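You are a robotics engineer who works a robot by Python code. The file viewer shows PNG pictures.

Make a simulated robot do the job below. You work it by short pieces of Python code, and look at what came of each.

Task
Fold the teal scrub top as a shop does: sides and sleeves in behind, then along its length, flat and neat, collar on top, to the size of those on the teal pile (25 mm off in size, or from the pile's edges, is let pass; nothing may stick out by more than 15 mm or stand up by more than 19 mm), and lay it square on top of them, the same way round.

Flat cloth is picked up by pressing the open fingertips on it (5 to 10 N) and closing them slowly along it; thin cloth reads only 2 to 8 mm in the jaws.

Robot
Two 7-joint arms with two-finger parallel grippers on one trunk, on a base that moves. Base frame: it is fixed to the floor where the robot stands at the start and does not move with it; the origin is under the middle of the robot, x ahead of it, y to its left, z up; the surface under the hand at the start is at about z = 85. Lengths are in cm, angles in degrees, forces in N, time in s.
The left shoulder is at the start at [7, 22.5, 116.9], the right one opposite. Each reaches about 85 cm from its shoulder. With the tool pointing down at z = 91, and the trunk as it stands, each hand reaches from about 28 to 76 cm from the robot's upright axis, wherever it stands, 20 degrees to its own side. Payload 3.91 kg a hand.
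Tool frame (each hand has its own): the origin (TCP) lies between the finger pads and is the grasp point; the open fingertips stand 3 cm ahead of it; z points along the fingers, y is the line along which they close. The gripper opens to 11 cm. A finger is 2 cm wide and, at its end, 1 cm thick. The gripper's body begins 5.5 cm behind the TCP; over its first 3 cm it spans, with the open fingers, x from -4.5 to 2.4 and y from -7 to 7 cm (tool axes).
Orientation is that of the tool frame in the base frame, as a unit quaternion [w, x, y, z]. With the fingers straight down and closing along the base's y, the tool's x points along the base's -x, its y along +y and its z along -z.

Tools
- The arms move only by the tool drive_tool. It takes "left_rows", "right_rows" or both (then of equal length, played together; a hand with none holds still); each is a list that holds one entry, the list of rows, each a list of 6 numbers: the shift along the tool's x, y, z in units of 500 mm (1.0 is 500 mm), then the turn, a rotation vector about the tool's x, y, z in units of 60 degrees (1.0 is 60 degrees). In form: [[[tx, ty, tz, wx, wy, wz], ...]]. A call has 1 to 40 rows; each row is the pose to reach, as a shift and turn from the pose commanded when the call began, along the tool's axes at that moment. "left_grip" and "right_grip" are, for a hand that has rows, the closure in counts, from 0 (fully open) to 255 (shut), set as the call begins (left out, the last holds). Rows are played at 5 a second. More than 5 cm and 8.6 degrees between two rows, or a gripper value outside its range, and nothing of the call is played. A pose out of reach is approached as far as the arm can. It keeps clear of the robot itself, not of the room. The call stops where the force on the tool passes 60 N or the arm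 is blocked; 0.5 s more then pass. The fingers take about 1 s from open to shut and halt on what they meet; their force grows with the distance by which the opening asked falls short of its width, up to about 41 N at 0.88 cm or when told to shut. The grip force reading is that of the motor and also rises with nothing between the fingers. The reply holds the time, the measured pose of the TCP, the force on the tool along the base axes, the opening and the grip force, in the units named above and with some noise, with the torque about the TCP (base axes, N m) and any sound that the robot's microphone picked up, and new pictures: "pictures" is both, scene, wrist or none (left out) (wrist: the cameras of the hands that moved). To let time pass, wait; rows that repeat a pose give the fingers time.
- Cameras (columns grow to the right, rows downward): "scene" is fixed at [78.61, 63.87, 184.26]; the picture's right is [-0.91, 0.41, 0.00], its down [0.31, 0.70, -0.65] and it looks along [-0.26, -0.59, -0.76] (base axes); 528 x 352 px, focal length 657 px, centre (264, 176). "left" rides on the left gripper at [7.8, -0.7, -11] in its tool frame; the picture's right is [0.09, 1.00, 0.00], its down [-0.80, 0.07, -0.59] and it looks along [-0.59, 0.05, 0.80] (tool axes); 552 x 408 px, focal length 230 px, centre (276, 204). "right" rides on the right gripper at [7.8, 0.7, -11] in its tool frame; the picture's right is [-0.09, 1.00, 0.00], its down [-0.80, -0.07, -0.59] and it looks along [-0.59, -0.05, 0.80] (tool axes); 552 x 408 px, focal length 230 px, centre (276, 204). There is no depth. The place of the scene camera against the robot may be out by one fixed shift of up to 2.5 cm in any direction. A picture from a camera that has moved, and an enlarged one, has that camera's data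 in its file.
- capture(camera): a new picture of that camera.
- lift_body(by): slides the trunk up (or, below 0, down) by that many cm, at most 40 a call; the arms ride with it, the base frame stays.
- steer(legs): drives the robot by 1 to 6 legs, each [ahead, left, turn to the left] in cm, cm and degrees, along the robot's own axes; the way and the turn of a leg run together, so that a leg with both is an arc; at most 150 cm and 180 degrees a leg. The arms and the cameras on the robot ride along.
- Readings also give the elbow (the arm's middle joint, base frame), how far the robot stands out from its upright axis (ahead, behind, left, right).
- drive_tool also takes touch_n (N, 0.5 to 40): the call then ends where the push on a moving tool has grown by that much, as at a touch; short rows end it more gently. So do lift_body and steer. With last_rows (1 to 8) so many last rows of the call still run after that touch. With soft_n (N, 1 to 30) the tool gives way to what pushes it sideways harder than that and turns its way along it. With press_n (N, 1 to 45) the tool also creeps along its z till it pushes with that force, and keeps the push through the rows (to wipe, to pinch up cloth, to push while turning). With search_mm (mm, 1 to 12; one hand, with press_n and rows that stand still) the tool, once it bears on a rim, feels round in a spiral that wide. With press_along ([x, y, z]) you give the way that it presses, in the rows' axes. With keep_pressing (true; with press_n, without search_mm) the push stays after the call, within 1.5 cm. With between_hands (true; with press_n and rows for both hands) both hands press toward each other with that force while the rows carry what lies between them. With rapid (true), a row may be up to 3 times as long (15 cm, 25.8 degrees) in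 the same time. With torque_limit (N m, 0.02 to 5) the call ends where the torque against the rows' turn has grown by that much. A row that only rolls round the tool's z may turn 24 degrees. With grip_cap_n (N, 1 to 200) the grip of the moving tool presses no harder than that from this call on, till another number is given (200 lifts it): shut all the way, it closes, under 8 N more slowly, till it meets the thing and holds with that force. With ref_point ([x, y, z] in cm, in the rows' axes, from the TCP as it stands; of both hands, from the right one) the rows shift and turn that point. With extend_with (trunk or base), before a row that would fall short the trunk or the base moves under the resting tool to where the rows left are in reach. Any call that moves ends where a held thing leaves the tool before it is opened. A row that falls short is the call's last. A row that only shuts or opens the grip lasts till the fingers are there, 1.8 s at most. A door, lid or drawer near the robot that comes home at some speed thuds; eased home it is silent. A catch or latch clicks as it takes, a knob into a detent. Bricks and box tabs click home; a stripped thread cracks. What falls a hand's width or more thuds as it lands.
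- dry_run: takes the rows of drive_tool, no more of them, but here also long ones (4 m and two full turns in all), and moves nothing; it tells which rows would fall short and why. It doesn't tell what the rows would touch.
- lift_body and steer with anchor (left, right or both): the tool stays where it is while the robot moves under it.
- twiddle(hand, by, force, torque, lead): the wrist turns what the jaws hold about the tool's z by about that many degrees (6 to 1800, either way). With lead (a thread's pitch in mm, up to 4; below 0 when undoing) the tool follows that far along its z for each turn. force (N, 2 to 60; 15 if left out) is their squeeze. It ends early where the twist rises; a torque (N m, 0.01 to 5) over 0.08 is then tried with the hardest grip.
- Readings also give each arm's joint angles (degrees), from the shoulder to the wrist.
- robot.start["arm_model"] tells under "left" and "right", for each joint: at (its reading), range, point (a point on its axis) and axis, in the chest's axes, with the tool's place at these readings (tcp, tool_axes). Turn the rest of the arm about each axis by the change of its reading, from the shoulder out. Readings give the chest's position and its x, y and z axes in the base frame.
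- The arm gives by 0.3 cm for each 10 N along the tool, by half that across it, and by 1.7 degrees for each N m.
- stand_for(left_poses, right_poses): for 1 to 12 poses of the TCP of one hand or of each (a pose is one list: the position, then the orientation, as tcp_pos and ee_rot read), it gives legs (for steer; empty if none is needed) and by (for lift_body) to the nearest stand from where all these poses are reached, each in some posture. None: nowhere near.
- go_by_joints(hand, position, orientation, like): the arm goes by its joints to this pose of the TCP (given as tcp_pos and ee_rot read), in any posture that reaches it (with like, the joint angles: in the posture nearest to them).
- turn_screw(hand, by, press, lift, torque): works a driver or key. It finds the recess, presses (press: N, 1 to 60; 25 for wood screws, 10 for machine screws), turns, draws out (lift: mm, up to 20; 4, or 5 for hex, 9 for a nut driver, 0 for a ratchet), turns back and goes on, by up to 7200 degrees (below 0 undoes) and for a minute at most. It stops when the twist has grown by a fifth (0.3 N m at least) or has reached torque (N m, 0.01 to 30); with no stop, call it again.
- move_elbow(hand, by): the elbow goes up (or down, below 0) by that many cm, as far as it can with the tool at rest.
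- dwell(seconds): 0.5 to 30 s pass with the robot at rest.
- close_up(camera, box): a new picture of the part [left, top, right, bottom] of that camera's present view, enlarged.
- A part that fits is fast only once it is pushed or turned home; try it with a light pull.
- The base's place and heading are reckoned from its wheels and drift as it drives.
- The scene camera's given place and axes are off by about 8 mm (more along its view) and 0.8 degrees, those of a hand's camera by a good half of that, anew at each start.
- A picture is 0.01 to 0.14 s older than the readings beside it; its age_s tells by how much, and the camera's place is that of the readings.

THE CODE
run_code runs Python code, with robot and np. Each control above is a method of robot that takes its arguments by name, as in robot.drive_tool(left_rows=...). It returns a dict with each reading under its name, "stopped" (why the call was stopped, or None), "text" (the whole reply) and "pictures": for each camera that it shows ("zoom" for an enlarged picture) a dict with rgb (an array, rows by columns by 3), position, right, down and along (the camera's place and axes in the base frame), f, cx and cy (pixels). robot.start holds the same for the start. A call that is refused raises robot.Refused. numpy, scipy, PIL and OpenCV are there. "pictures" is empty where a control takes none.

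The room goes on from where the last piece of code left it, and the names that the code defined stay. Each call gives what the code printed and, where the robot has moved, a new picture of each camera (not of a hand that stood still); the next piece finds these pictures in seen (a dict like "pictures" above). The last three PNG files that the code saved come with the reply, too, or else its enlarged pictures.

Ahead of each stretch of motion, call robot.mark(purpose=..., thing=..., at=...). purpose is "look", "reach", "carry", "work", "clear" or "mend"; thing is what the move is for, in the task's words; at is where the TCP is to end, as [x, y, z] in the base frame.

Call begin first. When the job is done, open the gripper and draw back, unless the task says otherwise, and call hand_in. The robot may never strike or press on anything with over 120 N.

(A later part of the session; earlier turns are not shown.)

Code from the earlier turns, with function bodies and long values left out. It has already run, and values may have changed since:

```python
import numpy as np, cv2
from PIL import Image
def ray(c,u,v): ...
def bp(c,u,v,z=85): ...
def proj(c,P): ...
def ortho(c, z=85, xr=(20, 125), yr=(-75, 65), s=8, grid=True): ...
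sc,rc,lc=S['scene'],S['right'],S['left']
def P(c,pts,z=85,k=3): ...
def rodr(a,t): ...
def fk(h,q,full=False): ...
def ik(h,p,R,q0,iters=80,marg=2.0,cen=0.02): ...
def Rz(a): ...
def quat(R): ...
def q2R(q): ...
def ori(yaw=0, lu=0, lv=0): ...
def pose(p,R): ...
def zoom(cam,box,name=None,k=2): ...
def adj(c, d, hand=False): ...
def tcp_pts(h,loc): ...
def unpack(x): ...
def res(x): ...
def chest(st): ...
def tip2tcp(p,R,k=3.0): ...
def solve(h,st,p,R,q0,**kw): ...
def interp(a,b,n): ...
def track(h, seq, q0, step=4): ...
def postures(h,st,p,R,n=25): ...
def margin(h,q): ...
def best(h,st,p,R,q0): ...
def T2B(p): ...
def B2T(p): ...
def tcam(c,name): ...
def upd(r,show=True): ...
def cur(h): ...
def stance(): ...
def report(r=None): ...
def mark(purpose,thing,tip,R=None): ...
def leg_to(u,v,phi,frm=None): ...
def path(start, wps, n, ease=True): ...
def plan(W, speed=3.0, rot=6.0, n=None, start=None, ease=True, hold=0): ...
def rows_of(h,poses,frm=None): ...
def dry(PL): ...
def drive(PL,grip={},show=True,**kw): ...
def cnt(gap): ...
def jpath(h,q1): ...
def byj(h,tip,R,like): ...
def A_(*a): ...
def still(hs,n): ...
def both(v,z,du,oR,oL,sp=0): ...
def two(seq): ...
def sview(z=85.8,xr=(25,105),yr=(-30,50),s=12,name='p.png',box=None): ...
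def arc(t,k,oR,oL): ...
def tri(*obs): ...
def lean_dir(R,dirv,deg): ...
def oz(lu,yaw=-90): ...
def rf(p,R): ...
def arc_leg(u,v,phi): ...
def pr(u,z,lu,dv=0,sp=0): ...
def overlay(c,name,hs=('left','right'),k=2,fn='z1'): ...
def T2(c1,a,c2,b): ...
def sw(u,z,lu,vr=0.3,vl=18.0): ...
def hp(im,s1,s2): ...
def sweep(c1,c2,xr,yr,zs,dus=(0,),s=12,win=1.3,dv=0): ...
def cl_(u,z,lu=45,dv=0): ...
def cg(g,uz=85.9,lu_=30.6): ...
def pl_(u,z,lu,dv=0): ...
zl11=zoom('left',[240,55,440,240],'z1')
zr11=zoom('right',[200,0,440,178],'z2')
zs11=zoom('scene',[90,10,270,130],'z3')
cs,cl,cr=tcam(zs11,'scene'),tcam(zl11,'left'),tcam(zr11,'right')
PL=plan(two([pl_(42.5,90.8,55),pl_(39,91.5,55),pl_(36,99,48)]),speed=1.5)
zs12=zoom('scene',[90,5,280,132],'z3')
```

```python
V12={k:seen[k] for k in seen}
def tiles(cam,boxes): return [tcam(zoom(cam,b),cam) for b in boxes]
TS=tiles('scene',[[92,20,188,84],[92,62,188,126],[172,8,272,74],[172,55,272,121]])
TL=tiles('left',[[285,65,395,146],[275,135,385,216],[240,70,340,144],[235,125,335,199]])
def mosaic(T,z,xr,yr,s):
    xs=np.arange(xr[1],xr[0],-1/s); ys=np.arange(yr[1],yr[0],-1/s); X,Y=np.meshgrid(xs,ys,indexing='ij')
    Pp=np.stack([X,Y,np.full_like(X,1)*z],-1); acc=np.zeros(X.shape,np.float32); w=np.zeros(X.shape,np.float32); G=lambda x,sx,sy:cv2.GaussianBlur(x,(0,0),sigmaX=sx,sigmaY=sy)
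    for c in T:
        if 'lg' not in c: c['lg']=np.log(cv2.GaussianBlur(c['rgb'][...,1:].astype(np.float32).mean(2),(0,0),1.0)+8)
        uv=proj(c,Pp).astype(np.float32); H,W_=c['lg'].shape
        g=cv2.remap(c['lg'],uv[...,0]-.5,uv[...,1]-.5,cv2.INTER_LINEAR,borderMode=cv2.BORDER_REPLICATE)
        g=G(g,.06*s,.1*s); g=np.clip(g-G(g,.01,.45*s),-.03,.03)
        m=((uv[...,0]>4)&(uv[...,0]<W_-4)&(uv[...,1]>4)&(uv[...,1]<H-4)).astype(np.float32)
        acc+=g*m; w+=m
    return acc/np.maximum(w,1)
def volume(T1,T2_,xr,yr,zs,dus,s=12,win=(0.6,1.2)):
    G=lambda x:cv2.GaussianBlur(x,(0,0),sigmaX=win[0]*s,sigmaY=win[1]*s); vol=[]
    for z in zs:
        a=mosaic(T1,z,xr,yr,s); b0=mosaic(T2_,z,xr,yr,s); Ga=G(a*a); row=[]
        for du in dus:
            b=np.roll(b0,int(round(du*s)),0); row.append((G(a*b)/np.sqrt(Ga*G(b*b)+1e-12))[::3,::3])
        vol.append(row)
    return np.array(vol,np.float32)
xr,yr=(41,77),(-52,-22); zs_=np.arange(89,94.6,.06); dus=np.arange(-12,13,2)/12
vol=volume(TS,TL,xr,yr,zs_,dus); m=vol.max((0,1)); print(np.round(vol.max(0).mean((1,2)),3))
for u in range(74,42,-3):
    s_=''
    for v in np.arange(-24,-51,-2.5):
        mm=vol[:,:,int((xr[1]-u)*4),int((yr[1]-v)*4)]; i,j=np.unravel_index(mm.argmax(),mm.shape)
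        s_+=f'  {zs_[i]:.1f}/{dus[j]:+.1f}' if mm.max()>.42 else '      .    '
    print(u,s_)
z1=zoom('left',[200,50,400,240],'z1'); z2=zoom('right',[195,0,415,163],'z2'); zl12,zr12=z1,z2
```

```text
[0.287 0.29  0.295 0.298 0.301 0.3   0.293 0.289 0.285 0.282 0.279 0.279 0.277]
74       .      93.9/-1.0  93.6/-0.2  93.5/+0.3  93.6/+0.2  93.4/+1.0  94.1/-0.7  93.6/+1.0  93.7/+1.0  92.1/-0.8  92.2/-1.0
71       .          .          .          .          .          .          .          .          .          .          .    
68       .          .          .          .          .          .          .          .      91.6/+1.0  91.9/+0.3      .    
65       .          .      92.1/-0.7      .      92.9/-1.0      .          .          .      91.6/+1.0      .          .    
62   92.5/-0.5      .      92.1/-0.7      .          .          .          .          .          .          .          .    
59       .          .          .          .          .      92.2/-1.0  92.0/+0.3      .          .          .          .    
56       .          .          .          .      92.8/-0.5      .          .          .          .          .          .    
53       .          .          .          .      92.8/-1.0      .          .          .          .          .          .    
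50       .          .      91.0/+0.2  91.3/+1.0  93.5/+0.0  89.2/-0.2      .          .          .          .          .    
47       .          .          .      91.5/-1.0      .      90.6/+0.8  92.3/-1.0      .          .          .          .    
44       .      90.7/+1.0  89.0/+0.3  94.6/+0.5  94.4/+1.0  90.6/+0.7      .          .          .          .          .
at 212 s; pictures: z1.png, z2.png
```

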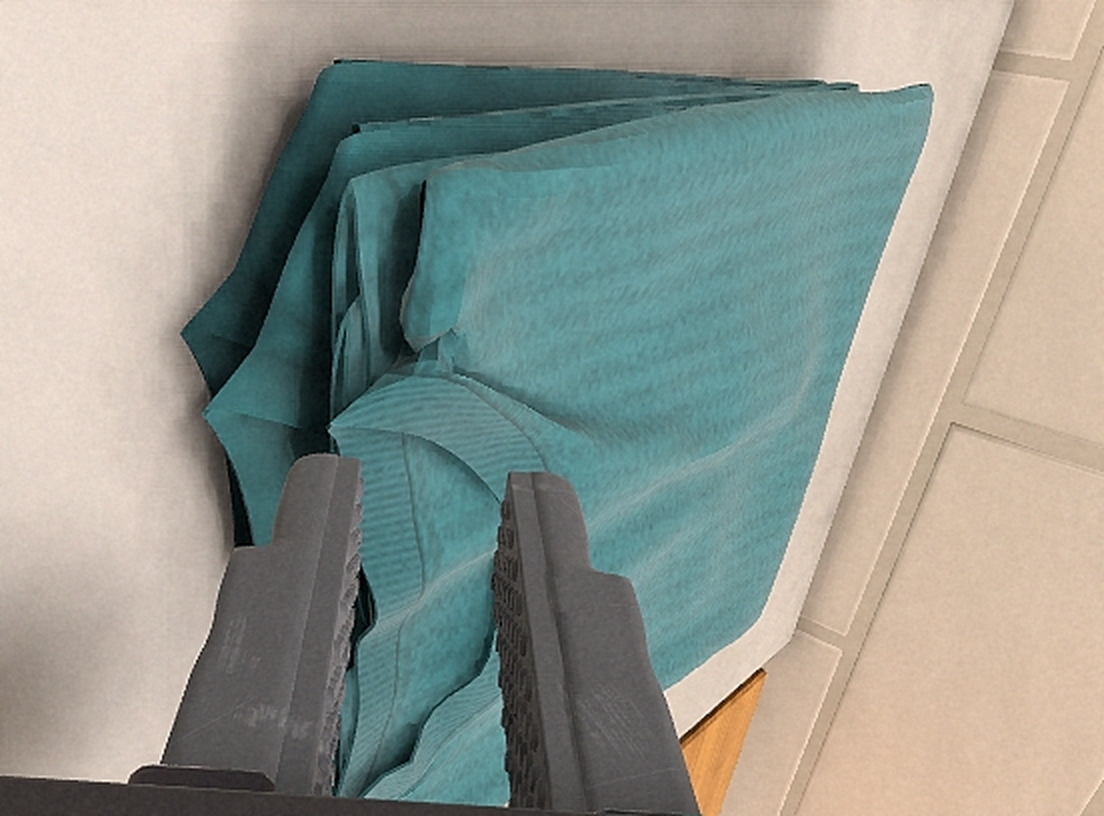

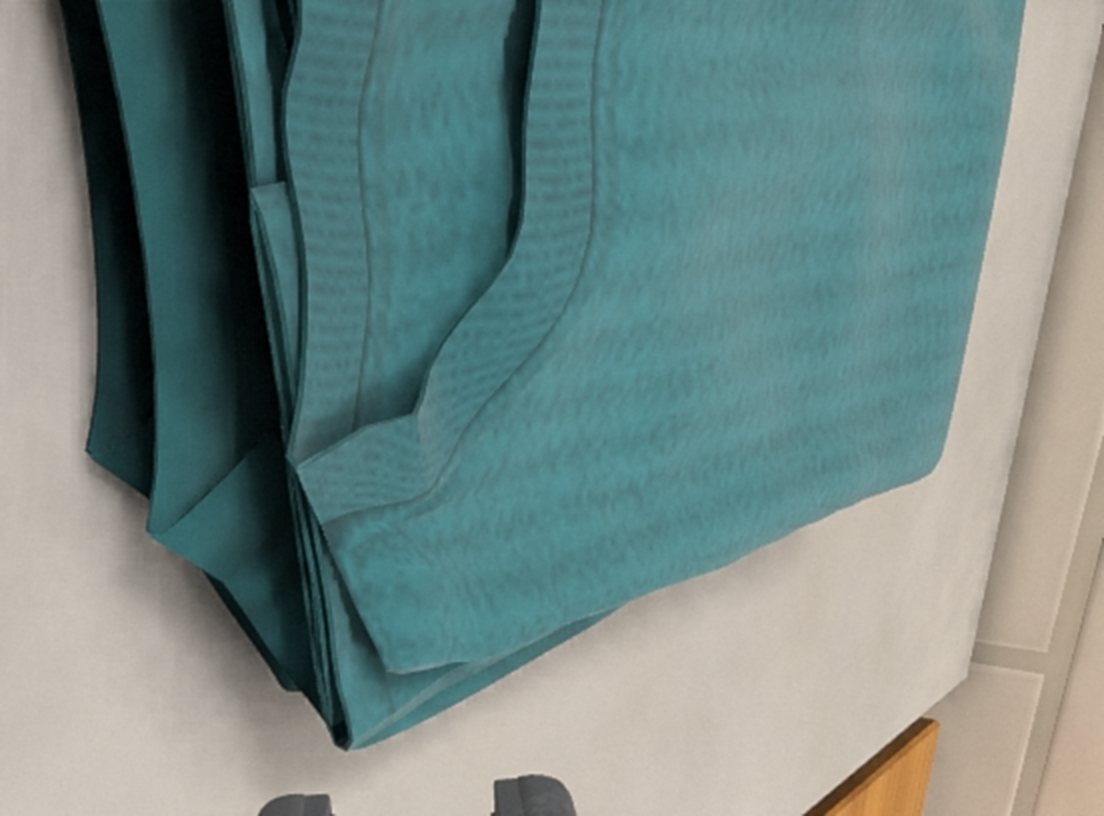

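```python
cs,cl,cr=tcam(zs12,'scene'),tcam(zl12,'left'),tcam(zr12,'right')
for n,a,c2,b in (('my neck L',(958,346),cl,(329,428)),('pile neck L',(994,396),cl,(203,413)),('low neck L',(980,459),cl,(181,333)),
  ('my hem L',(957,462),cl,(352,180)),('my shoulder L',(925,447),cl,(425,183)),('my knot',(905,366),cl,(452,330)),('my far L',(112,603),cl,(930,87)),
  ('my neck R',(882,121),cr,(290,461)),('pile neck R',(897,175),cr,(149,532)),('my hem R',(815,55),cr,(345,748)),('my shoulder R',(805,68),cr,(392,670)),('band kink',(800,141),cr,(415,413)),('my far R',(52,148),cr,(936,470)),('band L junction',(765,293),cl,(405,432))):
    print(n,T2(cs,a,c2,b))
def stripes(c,z,xr,yr,s=20):
    im=ortho(c,z,xr,yr,s,False).astype(np.float32); g=np.log(im[...,1]+im[...,2]+10)
    g=cv2.GaussianBlur(g,(0,0),sigmaX=.08*s,sigmaY=1.0*s); return g-cv2.GaussianBlur(g,(0,0),sigmaX=.6*s,sigmaY=.01)
g0=stripes(tcam(sc,'scene'),85.4,(45,70),(-5,20)); F=np.abs(np.fft.rfft(g0*np.hanning(g0.shape[1]),8192,axis=1)).mean(0); f=np.fft.rfftfreq(8192,1/20); F[f<.4]=0; per=1/f[F.argmax()]; print('rib period',per)
zsH=tcam(zoom('scene',[92,8,272,128]),'scene'); zlH=tcam(zoom('left',[250,62,400,215]),'left'); zrH=tcam(zoom('right',[280,0,410,135]),'right')
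ims=[stripes(c,91.8,(45,77),(-53,-22)) for c in (zsH,zlH,zrH)]
Image.fromarray(np.clip(128+np.hstack(ims)*4000,0,255).astype(np.uint8)).save('p.png')
```

```text
my neck L (array([ 41.74, -29.83,  90.62]), np.float64(0.07))
pile neck L (array([ 40.24, -30.11,  87.47]), np.float64(0.08))
low neck L (array([ 41.16, -28.8 ,  85.47]), np.float64(0.07))
my hem L (array([ 43.19, -24.41,  89.71]), np.float64(0.08))
my shoulder L (array([ 44.45, -24.35,  90.84]), np.float64(0.1))
my knot (array([ 44.39, -27.46,  92.15]), np.float64(0.04))
my far L (array([ 75.  , -23.21,  91.51]), np.float64(0.09))
my neck R (array([ 41.48, -43.4 ,  91.24]), np.float64(0.05))
pile neck R (array([ 40.67, -44.84,  87.31]), np.float64(0.15))
my hem R (array([ 42.88, -49.88,  90.23]), np.float64(0.1))
my shoulder R (array([ 43.72, -48.1 ,  91.08]), np.float64(0.18))
band kink (array([ 45.03, -43.17,  91.19]), np.float64(0.12))
my far R (array([ 74.64, -50.37,  91.27]), np.float64(0.03))
band L junction (array([ 47.86, -33.56,  89.4 ]), np.float64(1.76))
rib period 1.284012539184953
at 212 s; pictures: p.png
```

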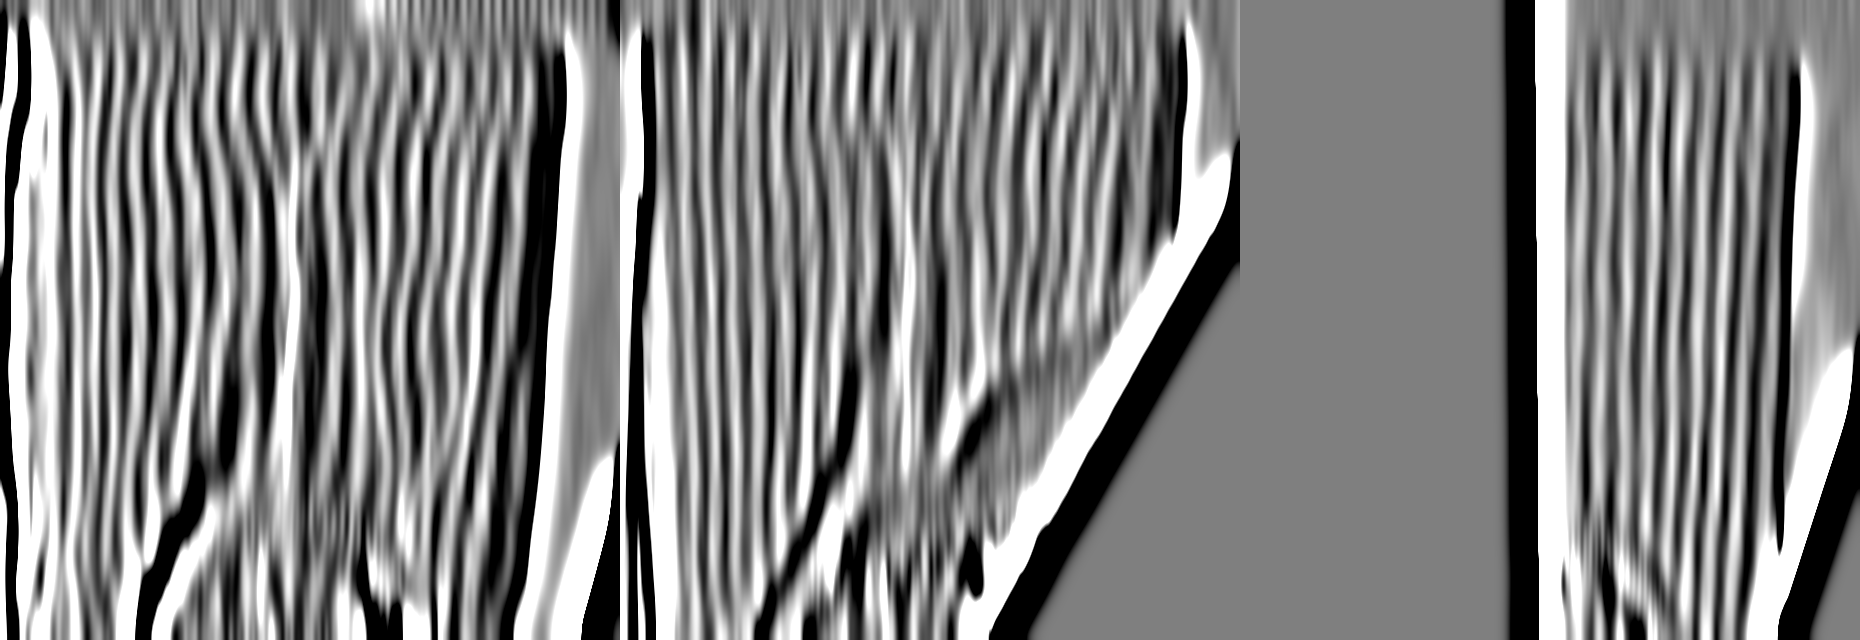

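```python
from scipy.signal import find_peaks
from scipy.ndimage import gaussian_filter1d
def peaks(im,u):
    row=gaussian_filter1d(im[int((77-u)*20)],3.0); i,_=find_peaks(row,distance=14); return -22-i/20
for u in (72,67,62,57,53):
    a=peaks(ims[0],u); b=peaks(ims[2],u); l=peaks(ims[1],u)
    print('u',u); print('  scene',a[(a<-24)&(a>-50)].round(1)); print('  left ',l[(l<-24)&(l>-50)].round(1)); print('  right',b[(b<-39.5)&(b>-50)].round(1))
```

```text
u 72
  scene [-25.9 -26.8 -27.9 -29.  -30.  -31.2 -32.5 -33.8 -35.1 -36.5 -38.  -39.2 -40.4 -41.8 -43.4 -44.6 -46.1 -47.3 -48.4 -49.5]
  left  [-25.2 -26.2 -27.5 -28.6 -29.9 -31.1 -32.3 -33.6 -34.8 -36.3 -37.8 -38.8 -40.2 -41.6 -43.1 -44.4 -45.6 -46.8 -48.4 -49.6]
  right [-40.2 -41.5 -42.8 -44.1 -45.4 -46.7 -47.9 -49. ]
u 67
  scene [-24.4 -25.8 -26.6 -27.6 -28.8 -30.2 -31.7 -33.1 -34.7 -36.6 -38.5 -39.9 -41.2 -42.6 -43.8 -45.  -46.3 -47.9 -49.2]
  left  [-24.1 -25.2 -26.3 -27.4 -28.7 -30.  -31.4 -32.8 -34.4 -35.9 -37.2 -38.4 -39.8 -41.  -42.6 -43.8 -45.  -46.2 -48.  -49.3]
  right [-40.3 -41.4 -42.7 -43.9 -45.1 -46.4 -47.6 -48.8]
u 62
  scene [-24.5 -25.8 -26.8 -27.7 -29.  -30.4 -31.8 -33.2 -34.6 -36.8 -38.8 -40.  -41.  -42.1 -43.4 -44.6 -45.8 -47.2 -48.6 -49.8]
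  left  [-25.4 -26.6 -27.6 -28.8 -30.2 -31.6 -33.  -34.2 -36.4 -38.8 -39.9 -40.9 -42.  -43.2 -44.5 -45.8 -49. ]
  right [-40.1 -41.4 -42.6 -43.8 -45.  -46.1 -47.4 -48.6 -49.8]
u 57
  scene [-24.4 -25.8 -26.7 -27.6 -28.8 -30.1 -31.3 -32.6 -34.6 -36.3 -38.6 -40.  -41.  -42.  -43.4 -44.6 -45.5 -46.6 -48.  -49.5]
  left  [-25.6 -26.6 -27.8 -28.9 -30.3 -31.4 -32.6 -34.3 -36.3 -38.8 -39.6 -41.2 -42.2 -43.8 -46.2]
  right [-40.  -41.2 -42.4 -43.6 -44.8 -46.  -47.  -48.4]
u 53
  scene [-24.4 -25.8 -26.6 -27.6 -28.4 -29.6 -30.8 -32.7 -34.2 -36.2 -38.1 -39.8 -41.2 -42.2 -43.3 -44.9 -46.2 -47.8 -49.2]
  left  [-24.3 -25.7 -26.8 -27.8 -28.8 -30.  -31.2 -34.  -35.3 -36.2 -37.9 -39.6 -41.6 -44. ]
  right [-39.9 -41.2 -42.4 -43.5 -44.6 -45.8 -46.9 -48.2]
at 212 s; pictures: none, as the robot has not moved
```

```python
zrA=zoom('right',[235,85,345,166],'z1'); zsA=zoom('scene',[200,8,280,61],'z2')
cr2=tcam(zoom('right',[200,20,400,168]),'right'); cl2=tcam(zoom('left',[205,55,345,158]),'left')
a=ortho(cl2,z=90.5,xr=(38,60),yr=(-37,-20),s=32); b=ortho(cr2,z=90.6,xr=(38,60),yr=(-54,-37),s=32)
Image.fromarray(np.hstack([a,b])).save('p.png')
```

```text
at 212 s; pictures: z1.png, z2.png, p.png
```

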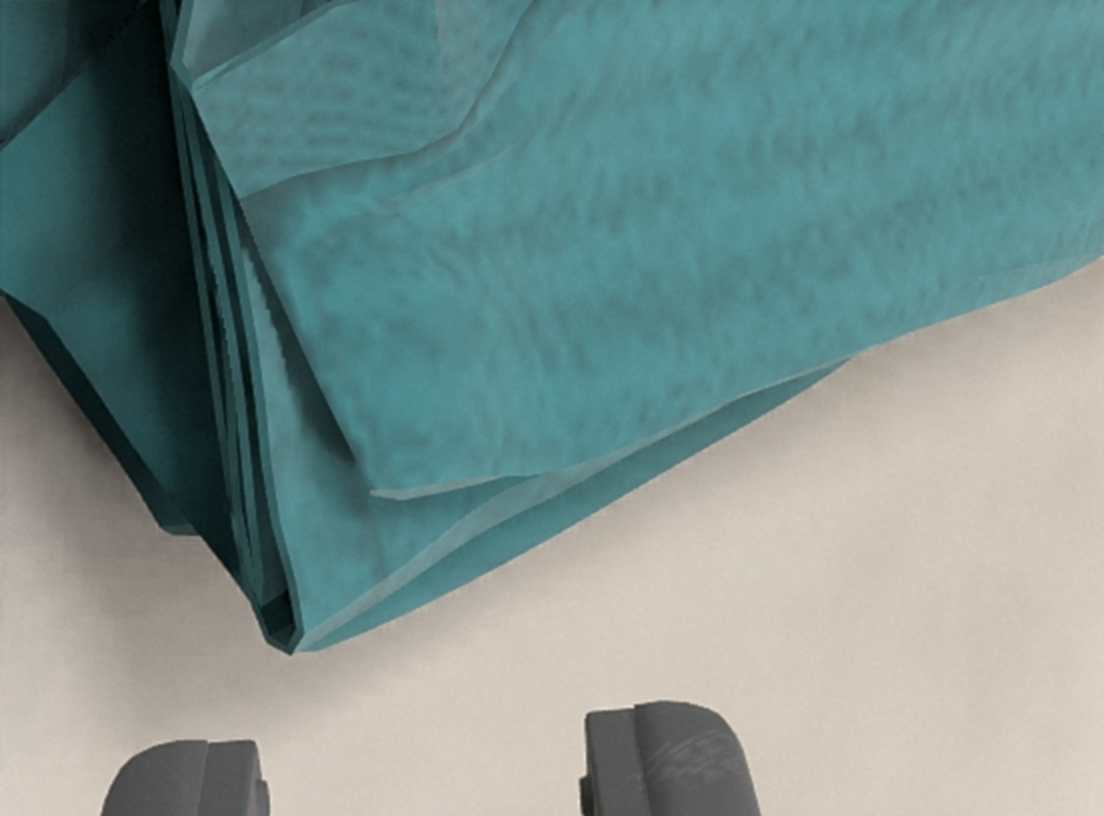

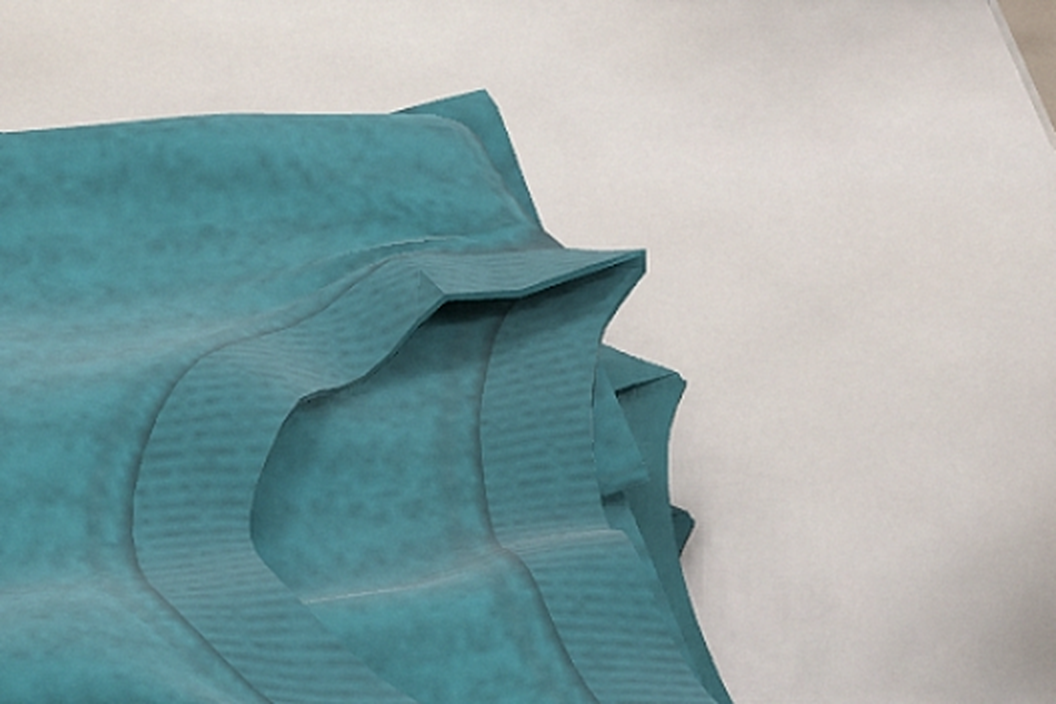

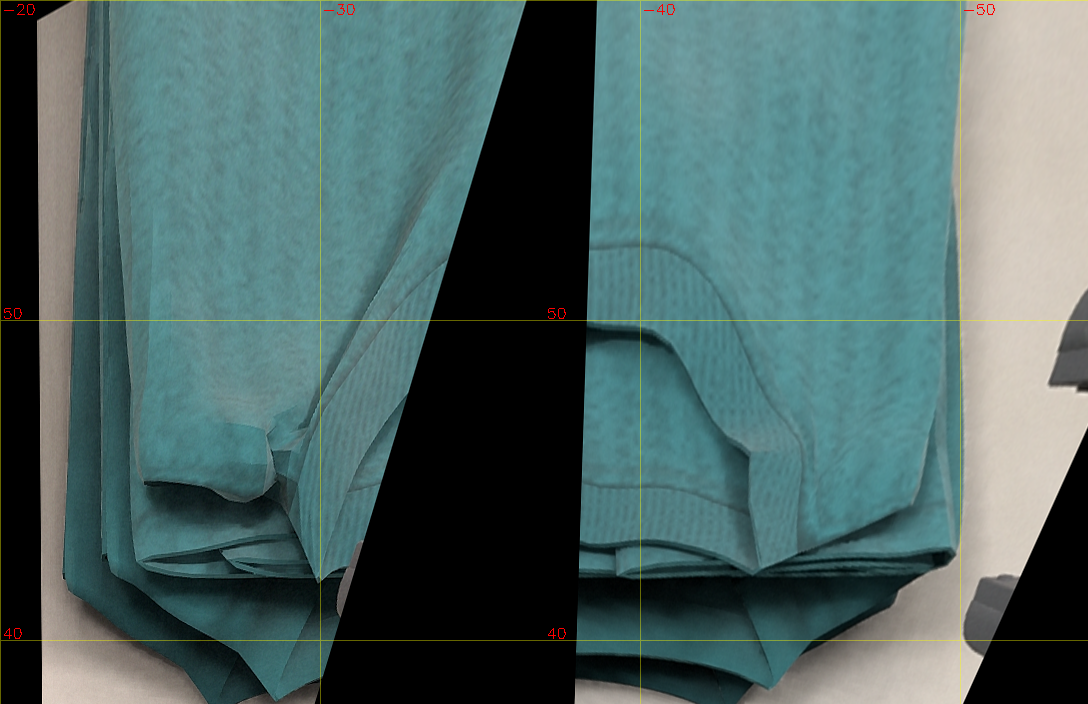

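```python
mark('clear','teal pile',[23,-37,107],oz(45))
PL=plan(two([pl_(38,107,45)]),speed=2.5)
d=dry(PL)
if 'every row' in d['text']:
    r=drive(PL,grip={'left':0,'right':0},show=False)
    r=upd(robot.steer(legs=[[-15,0,0]]))
    zf=zoom('scene',[90,5,280,132],'z3')
    print('change on the pile',np.abs(cv2.GaussianBlur(zf['rgb'].astype(np.float32)-zs12['rgb'],(0,0),2)).mean())
```

```text
left hand would fall short: row 3, 4, 5, 6 (row 3: the arm would meet the robot's body; short by 2.1 cm and 1.0 degrees; another posture of the arm reaches the last pose; with extend_with the robot looks for a place from which the rows are in reach)
at 212 s; pictures: scene
```

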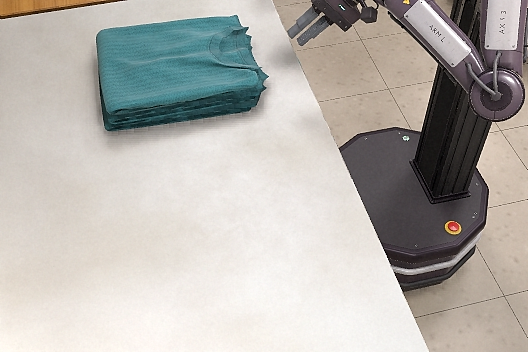

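```python
mark('clear','teal pile',[18,-37,99],oz(48))
r=upd(robot.drive_tool(**still(('left','right'),1),left_grip=0,right_grip=0),False)
r=upd(robot.steer(legs=[[-18,0,0]]))
zf=zoom('scene',[90,5,280,132],'z3')
print('change on the pile',np.abs(cv2.GaussianBlur(zf['rgb'].astype(np.float32)-zs12['rgb'],(0,0),2)).mean())
```

```text
t 216.5 stopped: None
  left tip [ 18.14 -26.98  98.99] z [ 0.74 -0.   -0.67] y [0.67 0.   0.74] F [-0.4  0.2  2.4] gap 11.0 0.2 q [6, 40, -34, 144, -54, -88, 14]
  right tip [ 18.2  -47.04  98.94] z [ 0.74 -0.   -0.67] y [0.67 0.   0.74] F [-0.1 -1.2  1.1] gap 10.96 0.0 q [81, 36, -130, 139, 66, -96, 146]
  stance [-23.  -38.6  -0.3 126.8]
change on the pile 4.9363804
at 217 s; pictures: scene, right, left, z3.png
```

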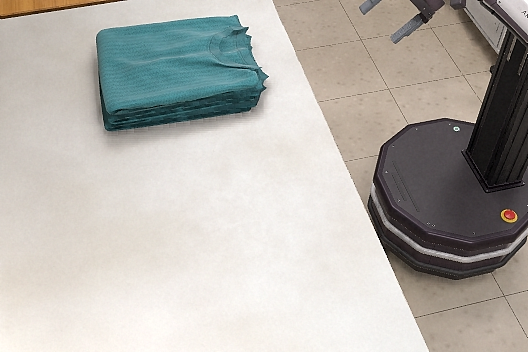

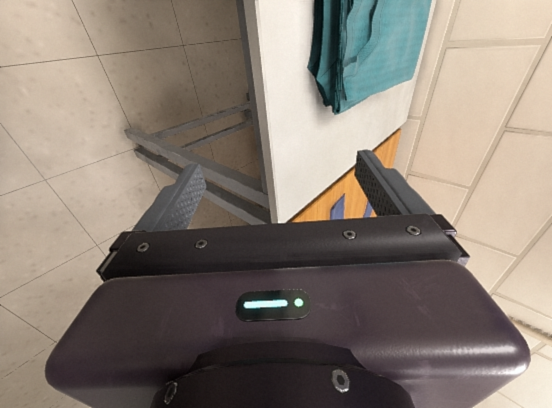

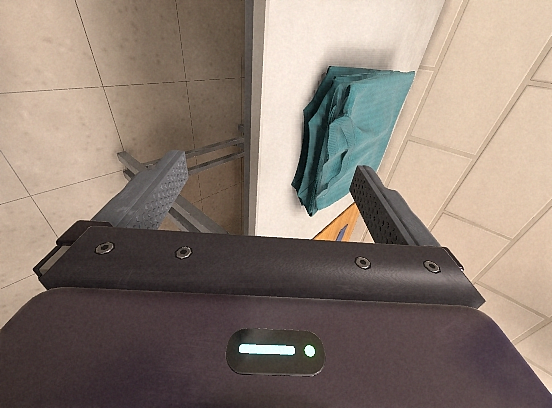

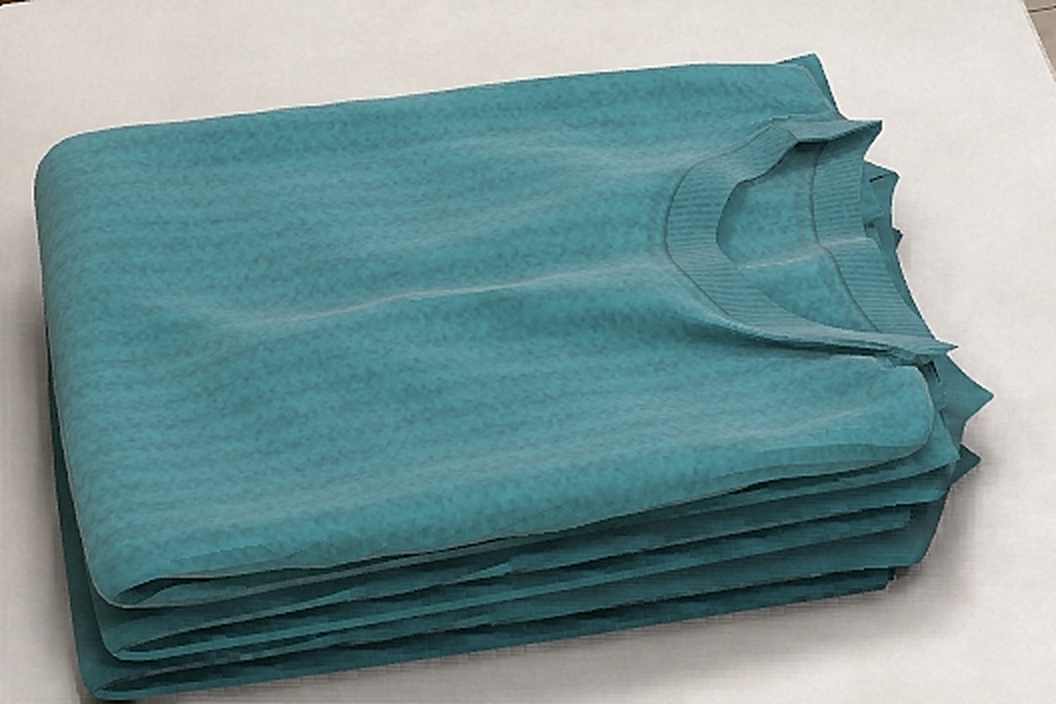

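Request:
hand_in()

```text
Handed in.
```

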